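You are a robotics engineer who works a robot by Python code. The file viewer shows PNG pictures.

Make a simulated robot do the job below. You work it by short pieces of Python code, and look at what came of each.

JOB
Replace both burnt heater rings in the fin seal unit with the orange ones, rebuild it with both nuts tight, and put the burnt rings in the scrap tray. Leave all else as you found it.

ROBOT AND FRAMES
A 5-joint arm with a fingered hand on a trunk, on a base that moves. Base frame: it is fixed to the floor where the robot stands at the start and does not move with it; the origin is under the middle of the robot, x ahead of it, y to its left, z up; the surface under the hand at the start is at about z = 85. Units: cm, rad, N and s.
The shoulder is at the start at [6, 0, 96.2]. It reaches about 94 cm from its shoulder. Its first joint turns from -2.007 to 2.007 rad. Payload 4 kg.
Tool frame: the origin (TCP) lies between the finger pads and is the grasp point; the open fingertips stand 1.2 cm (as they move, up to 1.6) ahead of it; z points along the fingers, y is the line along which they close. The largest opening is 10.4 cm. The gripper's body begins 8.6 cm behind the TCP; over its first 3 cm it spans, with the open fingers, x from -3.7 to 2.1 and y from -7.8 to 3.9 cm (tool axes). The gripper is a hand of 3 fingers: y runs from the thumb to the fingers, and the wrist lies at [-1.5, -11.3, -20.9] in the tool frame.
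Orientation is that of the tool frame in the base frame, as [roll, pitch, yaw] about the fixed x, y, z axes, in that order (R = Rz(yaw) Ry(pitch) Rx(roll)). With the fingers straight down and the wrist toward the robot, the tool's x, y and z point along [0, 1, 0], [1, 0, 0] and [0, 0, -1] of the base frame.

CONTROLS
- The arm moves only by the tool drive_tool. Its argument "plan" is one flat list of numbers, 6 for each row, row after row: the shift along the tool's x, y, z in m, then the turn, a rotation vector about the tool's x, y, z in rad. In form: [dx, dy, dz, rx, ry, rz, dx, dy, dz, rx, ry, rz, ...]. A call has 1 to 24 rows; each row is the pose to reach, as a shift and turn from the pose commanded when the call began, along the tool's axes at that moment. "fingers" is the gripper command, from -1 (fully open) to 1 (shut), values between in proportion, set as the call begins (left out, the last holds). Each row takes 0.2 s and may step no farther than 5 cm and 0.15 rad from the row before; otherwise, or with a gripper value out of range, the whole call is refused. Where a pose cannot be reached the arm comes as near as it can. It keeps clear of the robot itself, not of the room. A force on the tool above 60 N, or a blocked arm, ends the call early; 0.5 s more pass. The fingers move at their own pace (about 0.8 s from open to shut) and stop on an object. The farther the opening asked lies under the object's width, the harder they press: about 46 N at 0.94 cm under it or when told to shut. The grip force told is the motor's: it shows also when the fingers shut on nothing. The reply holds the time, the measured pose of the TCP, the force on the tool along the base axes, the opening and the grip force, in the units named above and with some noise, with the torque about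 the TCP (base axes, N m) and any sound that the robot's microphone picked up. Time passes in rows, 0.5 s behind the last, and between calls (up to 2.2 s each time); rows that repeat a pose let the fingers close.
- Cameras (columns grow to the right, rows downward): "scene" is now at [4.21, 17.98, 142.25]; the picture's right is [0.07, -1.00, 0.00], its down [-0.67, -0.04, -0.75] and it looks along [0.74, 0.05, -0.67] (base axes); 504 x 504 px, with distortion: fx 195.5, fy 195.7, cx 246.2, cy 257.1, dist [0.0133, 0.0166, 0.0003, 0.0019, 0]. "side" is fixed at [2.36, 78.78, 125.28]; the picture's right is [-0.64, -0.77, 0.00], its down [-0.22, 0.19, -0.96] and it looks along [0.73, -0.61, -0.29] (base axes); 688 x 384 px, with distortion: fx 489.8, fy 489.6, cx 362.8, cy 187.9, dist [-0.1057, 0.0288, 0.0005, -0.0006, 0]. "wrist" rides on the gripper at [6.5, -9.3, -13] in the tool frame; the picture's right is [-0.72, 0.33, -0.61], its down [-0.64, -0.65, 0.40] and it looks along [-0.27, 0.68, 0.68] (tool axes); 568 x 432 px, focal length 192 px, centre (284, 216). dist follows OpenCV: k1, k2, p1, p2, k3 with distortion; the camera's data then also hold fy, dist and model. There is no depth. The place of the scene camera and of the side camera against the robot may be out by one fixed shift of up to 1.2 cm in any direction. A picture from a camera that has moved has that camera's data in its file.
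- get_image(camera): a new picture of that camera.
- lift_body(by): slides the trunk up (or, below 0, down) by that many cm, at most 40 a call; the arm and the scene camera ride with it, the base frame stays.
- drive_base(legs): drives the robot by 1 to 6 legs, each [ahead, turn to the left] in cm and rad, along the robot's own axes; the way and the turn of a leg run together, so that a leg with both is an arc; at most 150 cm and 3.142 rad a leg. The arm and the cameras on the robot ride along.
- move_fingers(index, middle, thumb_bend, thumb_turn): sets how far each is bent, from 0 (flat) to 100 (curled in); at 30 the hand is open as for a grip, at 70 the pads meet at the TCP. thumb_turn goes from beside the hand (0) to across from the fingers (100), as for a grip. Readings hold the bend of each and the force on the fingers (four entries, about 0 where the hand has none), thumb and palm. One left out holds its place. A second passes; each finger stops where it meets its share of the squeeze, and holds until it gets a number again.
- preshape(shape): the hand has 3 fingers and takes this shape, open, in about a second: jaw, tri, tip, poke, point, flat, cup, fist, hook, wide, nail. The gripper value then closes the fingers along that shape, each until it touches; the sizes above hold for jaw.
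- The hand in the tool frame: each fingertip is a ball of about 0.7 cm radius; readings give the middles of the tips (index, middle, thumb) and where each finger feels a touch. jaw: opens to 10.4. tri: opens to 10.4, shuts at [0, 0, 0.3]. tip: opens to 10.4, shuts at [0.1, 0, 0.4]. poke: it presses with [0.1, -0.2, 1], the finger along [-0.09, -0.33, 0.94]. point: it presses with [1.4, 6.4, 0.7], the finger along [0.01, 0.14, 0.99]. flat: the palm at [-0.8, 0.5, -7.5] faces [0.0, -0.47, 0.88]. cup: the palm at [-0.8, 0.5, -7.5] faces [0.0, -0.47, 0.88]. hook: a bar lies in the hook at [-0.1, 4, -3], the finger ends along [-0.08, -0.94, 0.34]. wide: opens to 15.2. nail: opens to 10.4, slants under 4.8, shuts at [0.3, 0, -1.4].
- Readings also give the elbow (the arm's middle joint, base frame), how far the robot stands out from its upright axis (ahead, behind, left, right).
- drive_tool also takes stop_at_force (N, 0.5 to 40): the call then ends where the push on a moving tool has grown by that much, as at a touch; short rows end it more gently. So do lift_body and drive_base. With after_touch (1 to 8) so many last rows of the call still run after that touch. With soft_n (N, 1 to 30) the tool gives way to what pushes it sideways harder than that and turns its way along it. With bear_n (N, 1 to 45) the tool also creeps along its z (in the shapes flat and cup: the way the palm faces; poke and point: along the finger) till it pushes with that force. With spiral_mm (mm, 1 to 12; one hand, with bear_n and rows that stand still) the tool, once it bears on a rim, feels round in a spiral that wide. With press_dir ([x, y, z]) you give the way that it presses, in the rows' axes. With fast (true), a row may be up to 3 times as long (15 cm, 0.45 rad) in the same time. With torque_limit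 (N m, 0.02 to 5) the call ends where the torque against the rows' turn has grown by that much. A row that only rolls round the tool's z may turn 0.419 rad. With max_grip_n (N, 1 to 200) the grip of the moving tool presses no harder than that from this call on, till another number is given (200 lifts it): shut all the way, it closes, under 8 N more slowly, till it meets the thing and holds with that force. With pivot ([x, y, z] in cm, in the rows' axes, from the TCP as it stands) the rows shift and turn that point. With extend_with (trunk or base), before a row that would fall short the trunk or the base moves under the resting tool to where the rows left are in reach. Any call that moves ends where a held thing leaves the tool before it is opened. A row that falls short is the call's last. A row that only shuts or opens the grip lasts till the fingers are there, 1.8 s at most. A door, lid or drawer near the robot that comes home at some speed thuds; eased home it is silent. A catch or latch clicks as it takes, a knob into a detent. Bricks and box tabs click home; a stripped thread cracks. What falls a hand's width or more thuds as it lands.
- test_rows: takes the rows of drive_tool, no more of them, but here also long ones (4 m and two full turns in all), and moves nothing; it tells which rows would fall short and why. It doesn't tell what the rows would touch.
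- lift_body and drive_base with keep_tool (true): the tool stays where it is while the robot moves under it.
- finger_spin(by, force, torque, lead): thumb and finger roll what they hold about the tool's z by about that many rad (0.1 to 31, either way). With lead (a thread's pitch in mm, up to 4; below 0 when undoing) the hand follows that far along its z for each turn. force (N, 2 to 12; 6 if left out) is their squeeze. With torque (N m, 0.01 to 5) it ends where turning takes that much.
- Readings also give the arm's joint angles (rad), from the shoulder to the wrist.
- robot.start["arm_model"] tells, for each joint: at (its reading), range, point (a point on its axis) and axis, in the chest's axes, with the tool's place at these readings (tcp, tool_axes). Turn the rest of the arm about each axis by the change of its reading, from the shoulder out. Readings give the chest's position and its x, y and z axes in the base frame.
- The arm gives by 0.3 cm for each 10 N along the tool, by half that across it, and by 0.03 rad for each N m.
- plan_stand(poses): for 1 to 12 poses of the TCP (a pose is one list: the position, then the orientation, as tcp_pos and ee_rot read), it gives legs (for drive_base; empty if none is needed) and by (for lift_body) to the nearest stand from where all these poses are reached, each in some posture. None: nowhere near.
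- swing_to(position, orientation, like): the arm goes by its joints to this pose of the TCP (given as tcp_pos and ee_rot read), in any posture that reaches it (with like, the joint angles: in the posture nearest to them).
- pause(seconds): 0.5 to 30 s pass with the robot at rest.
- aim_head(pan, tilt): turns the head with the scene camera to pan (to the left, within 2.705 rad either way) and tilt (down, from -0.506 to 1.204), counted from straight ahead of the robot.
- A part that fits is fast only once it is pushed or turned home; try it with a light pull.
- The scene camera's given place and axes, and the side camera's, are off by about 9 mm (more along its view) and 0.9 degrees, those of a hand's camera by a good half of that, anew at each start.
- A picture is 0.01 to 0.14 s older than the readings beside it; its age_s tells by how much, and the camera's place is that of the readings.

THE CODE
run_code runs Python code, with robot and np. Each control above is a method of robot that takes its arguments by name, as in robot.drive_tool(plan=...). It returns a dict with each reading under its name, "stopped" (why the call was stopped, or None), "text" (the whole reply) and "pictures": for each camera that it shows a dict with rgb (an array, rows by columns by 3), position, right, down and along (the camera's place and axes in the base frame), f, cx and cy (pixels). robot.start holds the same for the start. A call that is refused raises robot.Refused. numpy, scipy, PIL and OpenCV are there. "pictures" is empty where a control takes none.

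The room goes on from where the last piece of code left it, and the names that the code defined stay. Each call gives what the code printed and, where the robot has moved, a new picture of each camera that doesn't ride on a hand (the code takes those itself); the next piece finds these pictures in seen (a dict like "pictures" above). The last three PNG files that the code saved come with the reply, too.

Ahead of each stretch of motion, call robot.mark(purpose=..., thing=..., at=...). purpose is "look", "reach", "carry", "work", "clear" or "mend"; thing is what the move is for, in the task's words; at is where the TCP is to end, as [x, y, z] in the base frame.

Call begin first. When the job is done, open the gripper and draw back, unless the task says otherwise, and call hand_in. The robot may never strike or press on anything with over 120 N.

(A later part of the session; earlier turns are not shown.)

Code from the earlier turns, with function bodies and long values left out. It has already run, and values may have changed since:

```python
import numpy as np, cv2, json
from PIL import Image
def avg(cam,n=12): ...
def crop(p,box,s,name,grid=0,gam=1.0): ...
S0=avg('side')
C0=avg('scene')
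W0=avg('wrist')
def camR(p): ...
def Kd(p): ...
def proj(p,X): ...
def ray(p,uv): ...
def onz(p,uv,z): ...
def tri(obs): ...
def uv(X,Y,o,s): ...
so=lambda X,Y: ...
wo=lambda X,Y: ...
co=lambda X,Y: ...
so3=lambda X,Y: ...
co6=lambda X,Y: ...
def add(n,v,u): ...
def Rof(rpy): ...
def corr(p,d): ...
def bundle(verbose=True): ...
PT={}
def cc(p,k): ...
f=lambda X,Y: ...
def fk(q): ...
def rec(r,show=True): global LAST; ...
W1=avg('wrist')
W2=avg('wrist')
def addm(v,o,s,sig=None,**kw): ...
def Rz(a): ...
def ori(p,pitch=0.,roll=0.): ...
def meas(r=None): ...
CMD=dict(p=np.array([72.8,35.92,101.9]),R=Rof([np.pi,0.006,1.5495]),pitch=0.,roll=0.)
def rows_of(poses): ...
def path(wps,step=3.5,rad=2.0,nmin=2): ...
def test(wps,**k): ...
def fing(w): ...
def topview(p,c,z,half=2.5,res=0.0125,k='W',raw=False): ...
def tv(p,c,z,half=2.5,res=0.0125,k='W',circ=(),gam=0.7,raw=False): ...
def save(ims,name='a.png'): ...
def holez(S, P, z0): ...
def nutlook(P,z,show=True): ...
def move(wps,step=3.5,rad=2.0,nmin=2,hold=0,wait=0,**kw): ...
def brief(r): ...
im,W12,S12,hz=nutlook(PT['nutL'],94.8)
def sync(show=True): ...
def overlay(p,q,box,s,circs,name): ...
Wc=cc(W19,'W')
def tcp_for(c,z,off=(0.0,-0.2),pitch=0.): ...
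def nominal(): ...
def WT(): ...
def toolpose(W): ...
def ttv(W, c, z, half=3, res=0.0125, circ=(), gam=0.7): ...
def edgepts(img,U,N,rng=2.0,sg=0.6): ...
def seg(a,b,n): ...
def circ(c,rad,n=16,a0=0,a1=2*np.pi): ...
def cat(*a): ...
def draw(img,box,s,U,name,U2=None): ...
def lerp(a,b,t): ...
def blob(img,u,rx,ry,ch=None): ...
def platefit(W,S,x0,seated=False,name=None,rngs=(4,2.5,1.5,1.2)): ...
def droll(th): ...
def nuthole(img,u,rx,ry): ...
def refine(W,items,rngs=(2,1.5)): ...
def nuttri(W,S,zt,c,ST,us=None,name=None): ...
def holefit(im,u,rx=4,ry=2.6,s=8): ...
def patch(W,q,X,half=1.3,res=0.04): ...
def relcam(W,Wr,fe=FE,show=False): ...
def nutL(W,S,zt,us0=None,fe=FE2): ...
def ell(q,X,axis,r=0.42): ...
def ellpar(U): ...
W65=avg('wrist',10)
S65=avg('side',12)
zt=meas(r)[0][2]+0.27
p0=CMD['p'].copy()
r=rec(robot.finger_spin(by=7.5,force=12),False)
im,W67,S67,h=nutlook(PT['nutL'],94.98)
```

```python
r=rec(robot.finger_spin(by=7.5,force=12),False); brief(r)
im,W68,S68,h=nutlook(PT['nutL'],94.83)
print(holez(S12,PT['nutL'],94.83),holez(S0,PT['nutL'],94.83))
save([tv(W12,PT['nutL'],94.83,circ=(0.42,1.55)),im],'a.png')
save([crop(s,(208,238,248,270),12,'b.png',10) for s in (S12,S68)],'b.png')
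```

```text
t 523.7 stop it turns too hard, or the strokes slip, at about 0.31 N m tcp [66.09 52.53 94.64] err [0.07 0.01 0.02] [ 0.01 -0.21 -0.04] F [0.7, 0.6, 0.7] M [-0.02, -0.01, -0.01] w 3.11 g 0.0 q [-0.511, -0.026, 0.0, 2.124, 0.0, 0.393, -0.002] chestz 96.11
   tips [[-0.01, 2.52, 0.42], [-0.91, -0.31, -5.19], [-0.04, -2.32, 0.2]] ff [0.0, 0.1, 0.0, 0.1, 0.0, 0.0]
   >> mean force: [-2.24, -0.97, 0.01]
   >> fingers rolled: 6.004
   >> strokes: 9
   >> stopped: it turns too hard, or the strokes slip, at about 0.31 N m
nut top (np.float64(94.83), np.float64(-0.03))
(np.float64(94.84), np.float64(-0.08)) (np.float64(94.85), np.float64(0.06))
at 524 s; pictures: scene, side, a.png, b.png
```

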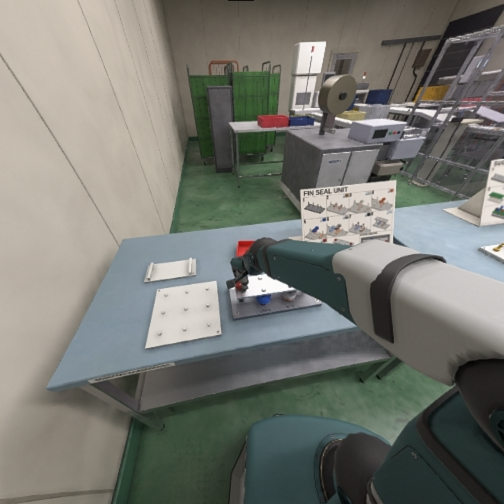

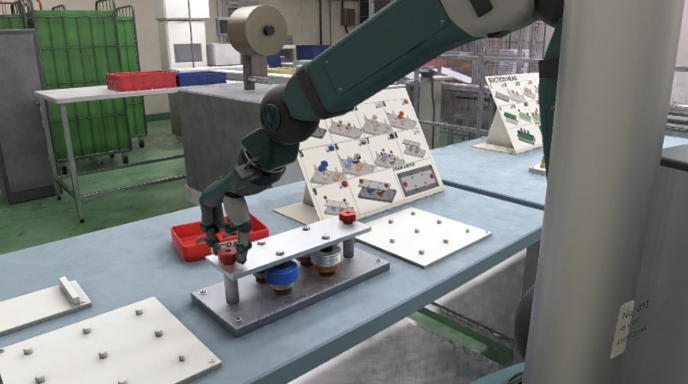

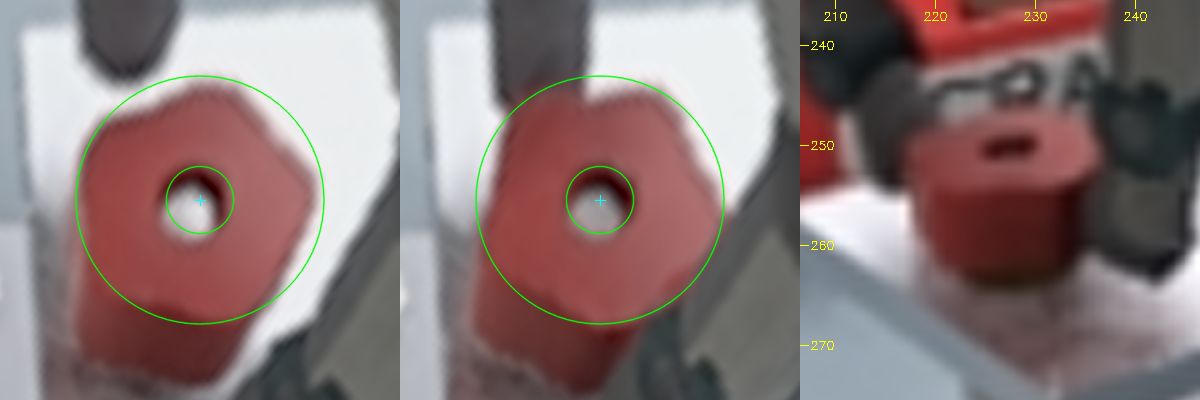

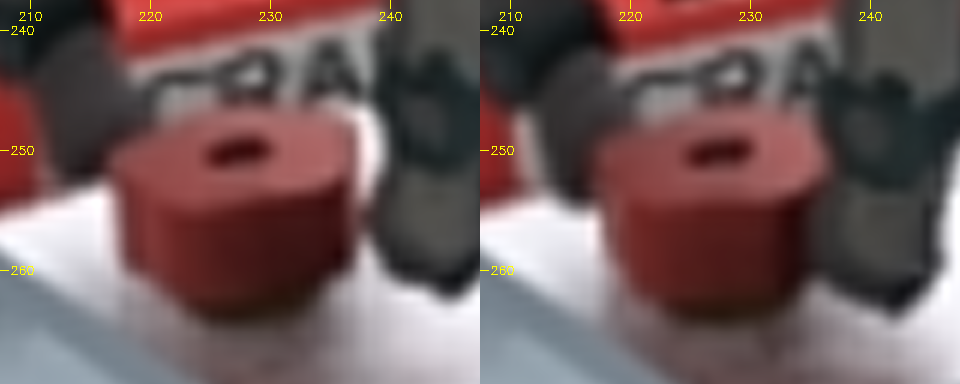

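```python
a=crop(S0,(270,80,450,225),6,'a.png')
for k in ('Wt1','W3','Wq','W1','W2'):
    print(k,np.round(globals()[k]['position'],1))
Image.fromarray(np.vstack([np.hstack([W0['rgb'],W1['rgb']]),np.hstack([W2['rgb'],Wc['rgb']])]).astype(np.uint8)).save('b.png')
b=crop(C0,(0,0,504,504),2,'c.png')
```

```text
Wt1 [ 59.7  37.2 107.4]
W3 [ 59.9  37.1 110.5]
Wq [ 59.1  34.5 103.4]
W1 [ 29.1  81.8 114.8]
W2 [ 63.6  42.7 114.7]
at 524 s; pictures: a.png, b.png, c.png
```

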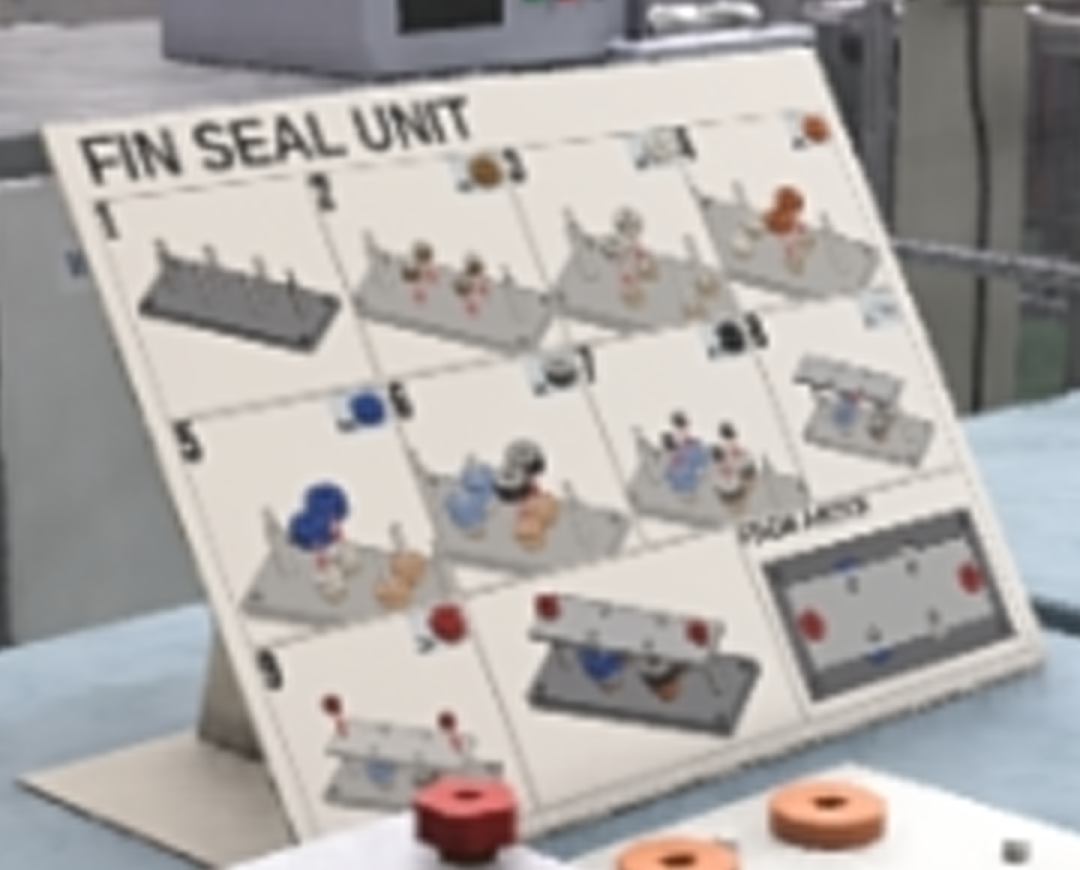

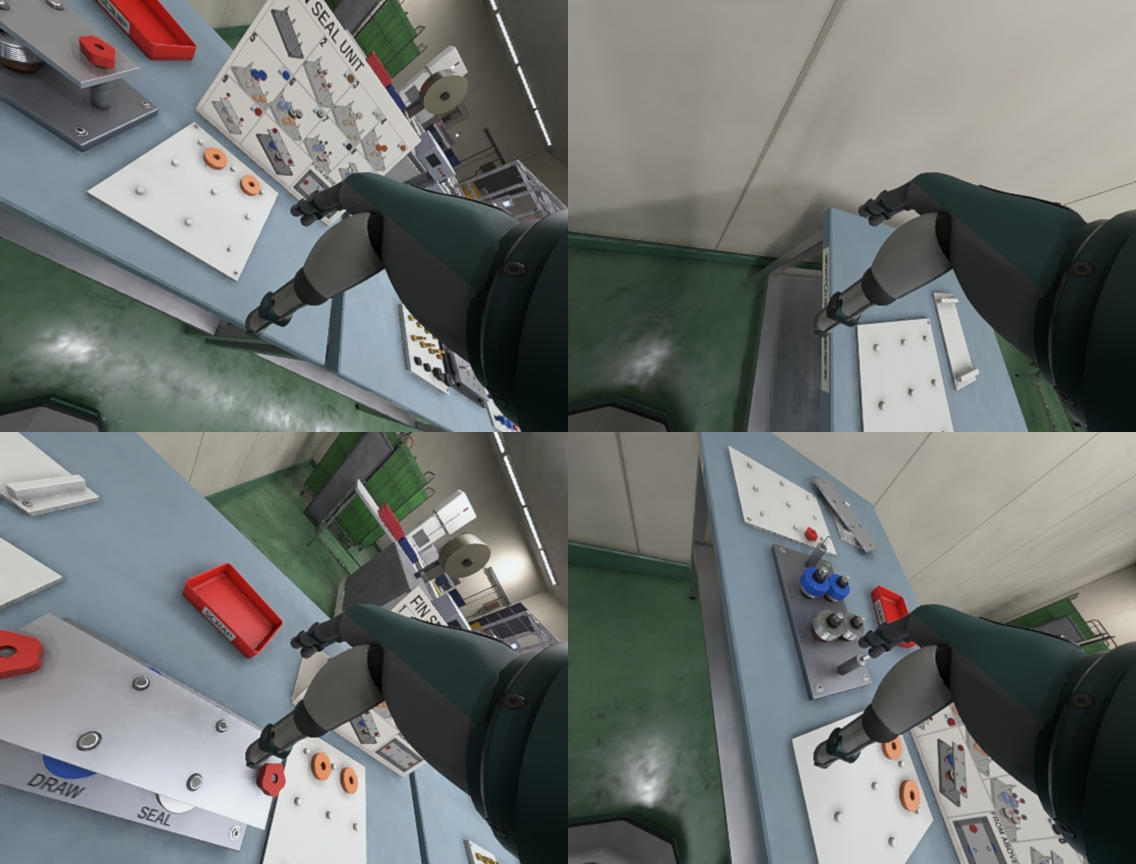

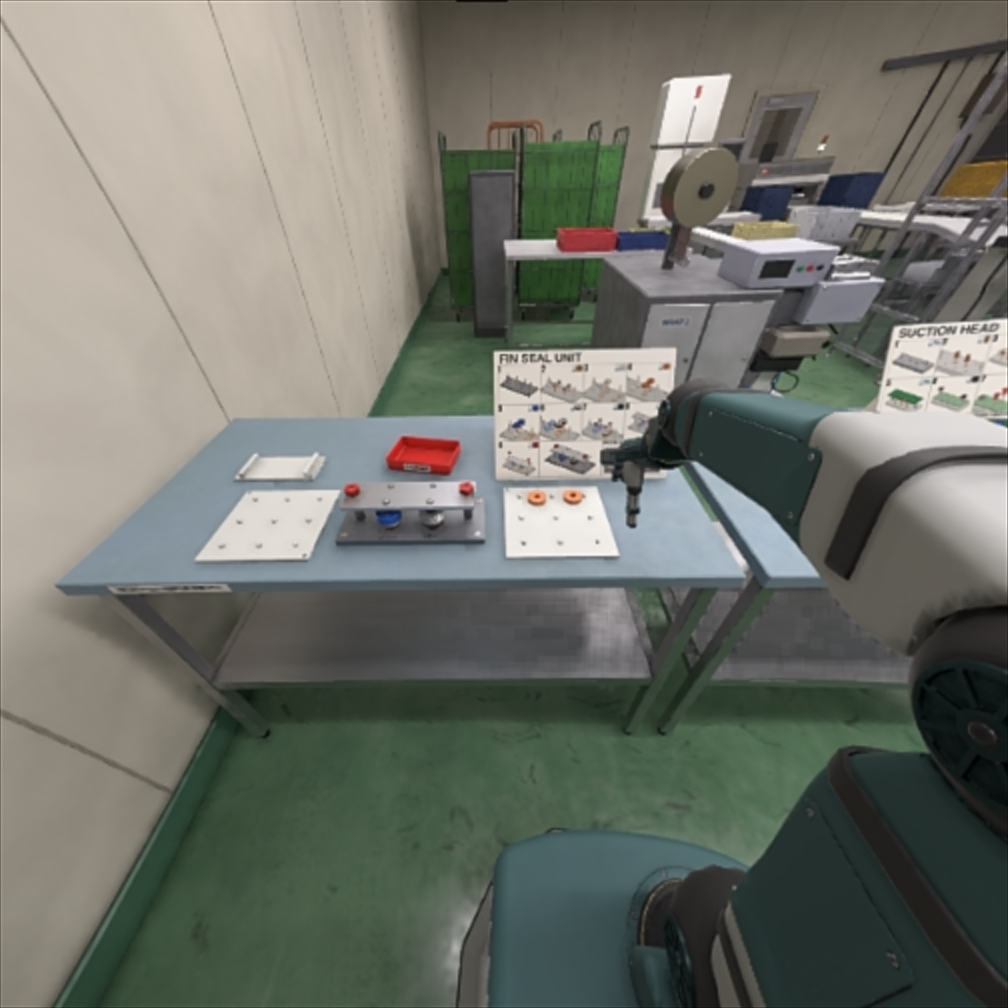

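```python
p0=CMD['p'].copy()
wps=[[p0[0],p0[1],98.5],[63.0,51.3,102.5],[57.0,49.0,105.0]]
Q=path(wps,3.5,2.0,2); poses=[(q[:3],ori(q[:3],q[3],q[4])) for q in Q]
t=robot.test_rows(plan=rows_of(poses)); print(t['text'][:400])
robot.mark(purpose='clear',thing='left nut',at=[57.0,49.0,105.0])
r=move(wps,step=3.5,fingers=-1)
Sf=avg('side',16); Cf=avg('scene',12); Wf=avg('wrist',8)
print('left',holez(S0,PT['nutL'],94.85),holez(Sf,PT['nutL'],94.85),'right',holez(S0,PT['nutR'],94.88),holez(Sf,PT['nutR'],94.88))
Image.fromarray(np.vstack([crop(s,(160,190,410,345),4,'b.png',gam=0.8) for s in (S0,Sf)])).save('a.png')
crop(Cf,(130,175,410,360),4,'b.png')
crop(Wf,(0,0,568,432),2,'c.png');
```

```text
would fall short: row 5, 6 (row 5: joint 2 at its end (1 is at the shoulder); short by 1.9 cm and 0.0 rad; the last pose is in reach with the trunk moved by 15.0 cm; with extend_with the robot looks for a place from which the rows are in reach)
fingertips at the last pose, as now bent (base frame): [[59.4, 49.8, 104.6], [57.0, 48.1, 110.1], [54.8, 48.3, 104.7]]
t 525.2 stop None tcp [ 59.62  49.82 104.02] err [ 2.62  0.82 -0.98] [ 0.07 -0.01 -0.07] F [0.2, -0.4, -0.8] M [0.01, 0.01, -0.01] w 9.85 g 0.1 q [-0.501, -0.312, 0.0, 2.122, 0.0, 0.686, -0.002] chestz 96.11
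   tips [[-0.01, 5.82, 0.23], [-0.96, -0.45, -4.65], [0.09, -5.99, 0.15]] ff [0.0, 0.1, 0.1, 0.0, 0.0, 0.0]
   >> out of reach, approached as far as the arm can: row 5 (row 5: joint 2 at its end (1 is at the shoulder); short by 2.1 cm and 0.0 rad)
left (np.float64(94.85), np.float64(0.06)) (np.float64(94.84), np.float64(0.08)) right (np.float64(94.88), np.float64(0.06)) (np.float64(94.875), np.float64(0.13))
at 525 s; pictures: scene, side, a.png, b.png, c.png
```

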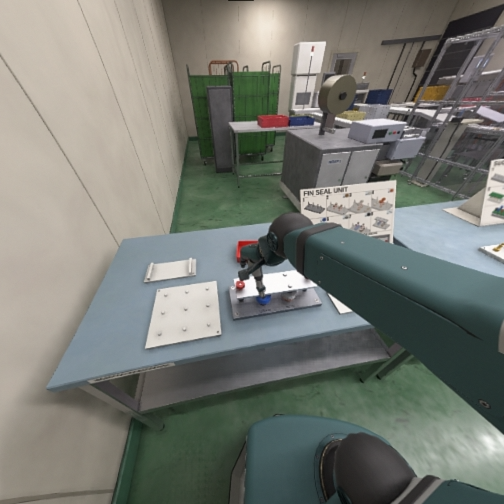

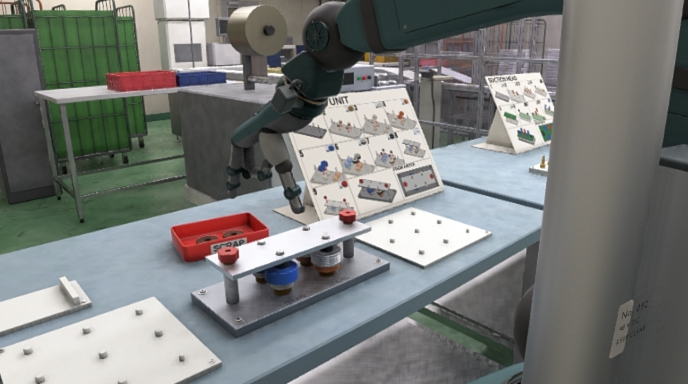

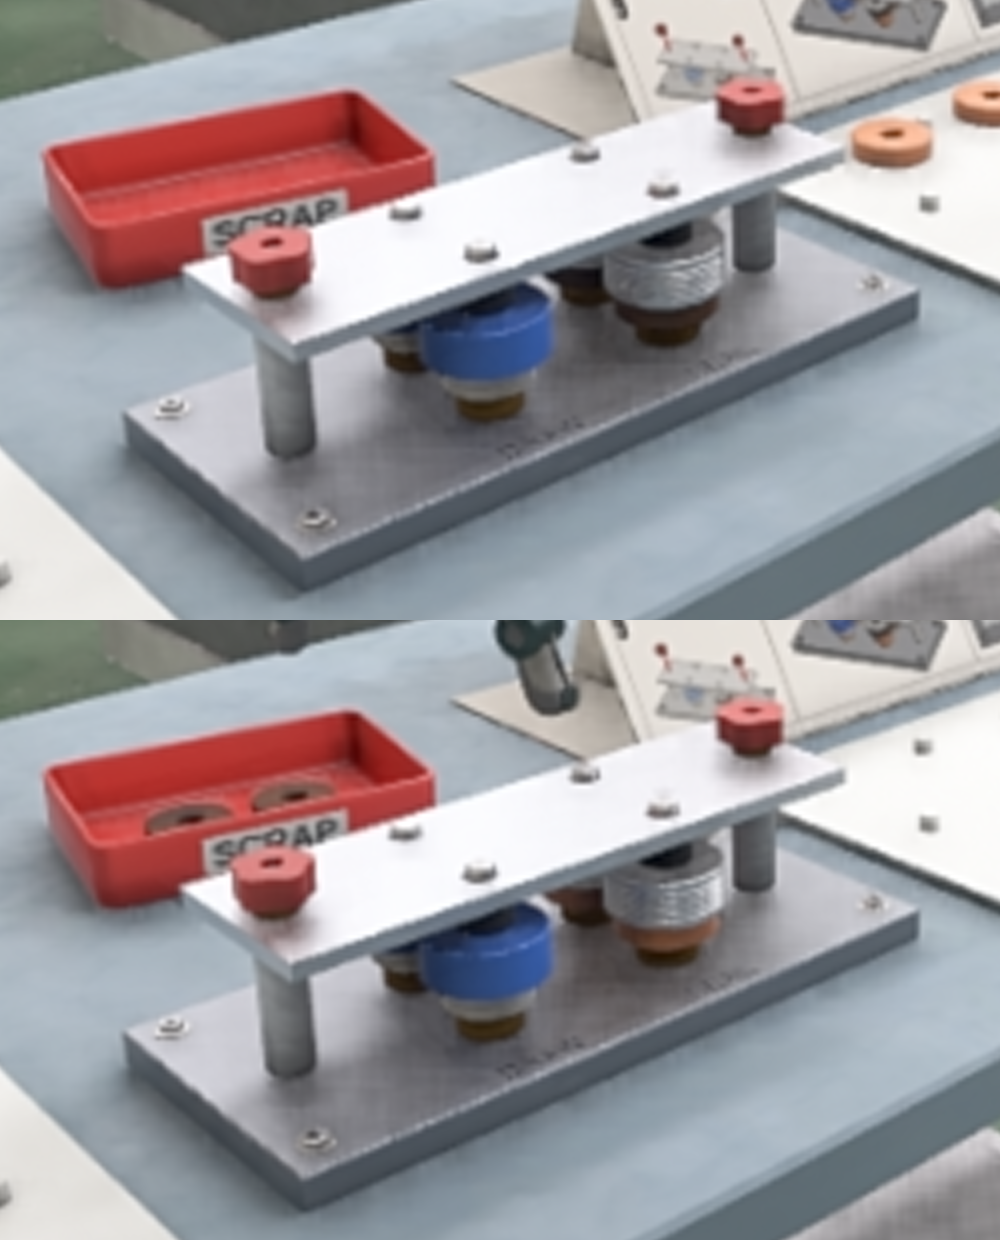

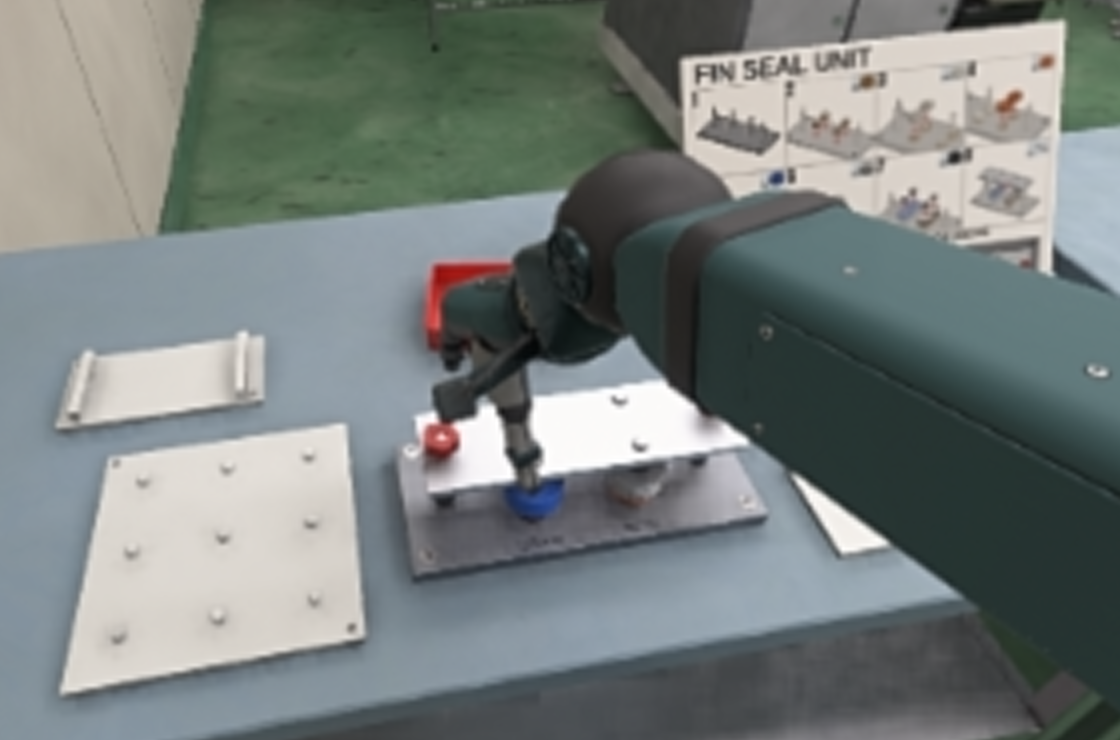

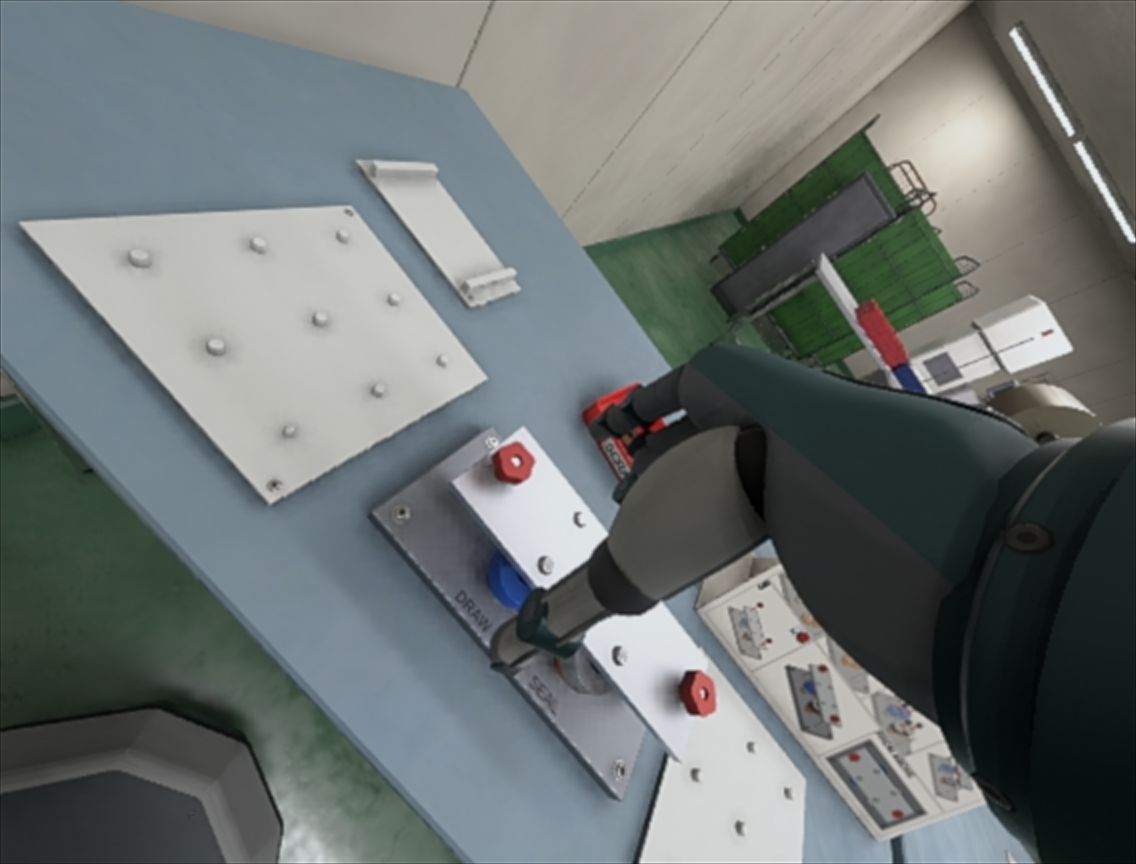

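```python
p,R=meas(LAST)
robot.mark(purpose='clear',thing='fin seal unit',at=[float(p[0]),float(p[1]),float(p[2]+10)])
r=rec(robot.lift_body(by=10),False); print(r['stopped'],r['tcp_pos'],r['gripper_width'],r['force'])
Sf=avg('side',12)
print('left',holez(Sf,PT['nutL'],94.85),'right',holez(Sf,PT['nutR'],94.88))
Image.fromarray(np.vstack([crop(s,(0,60,560,384),2,'a.png') for s in (S0,Sf)])).save('a.png')
```

```text
None [59.74, 49.79, 113.89] 9.85 [1.6, 0.2, 0.2]
left (np.float64(94.835), np.float64(0.08)) right (np.float64(94.875), np.float64(0.13))
at 527 s; pictures: scene, side, a.png
```

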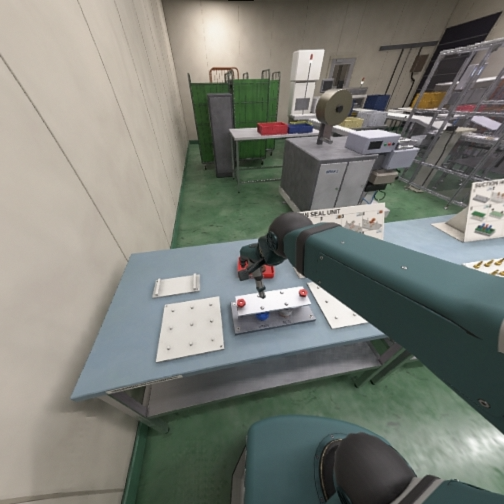

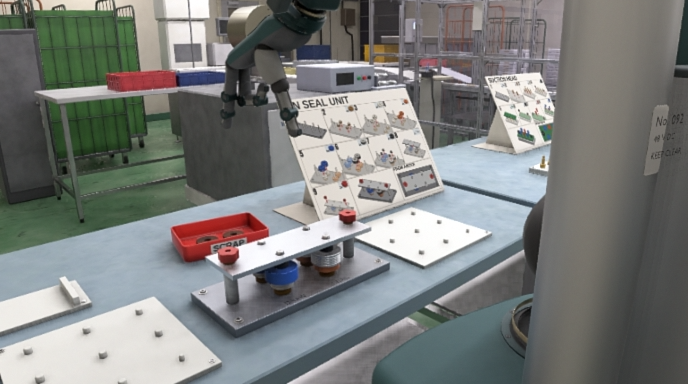

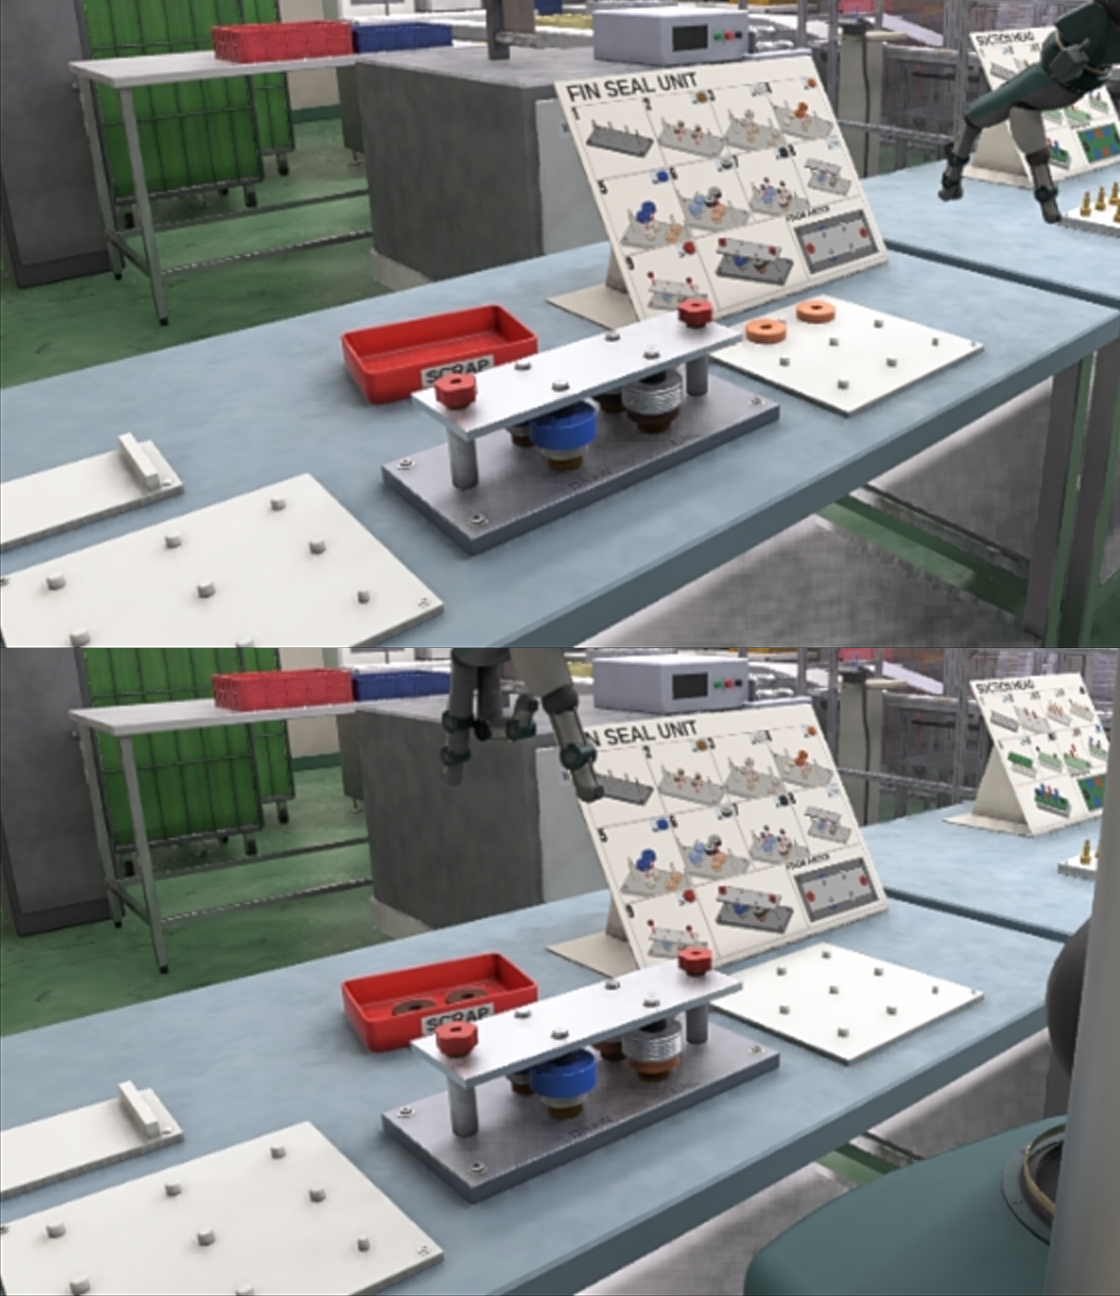

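Request:
hand_in()

```text
Handed in.
```

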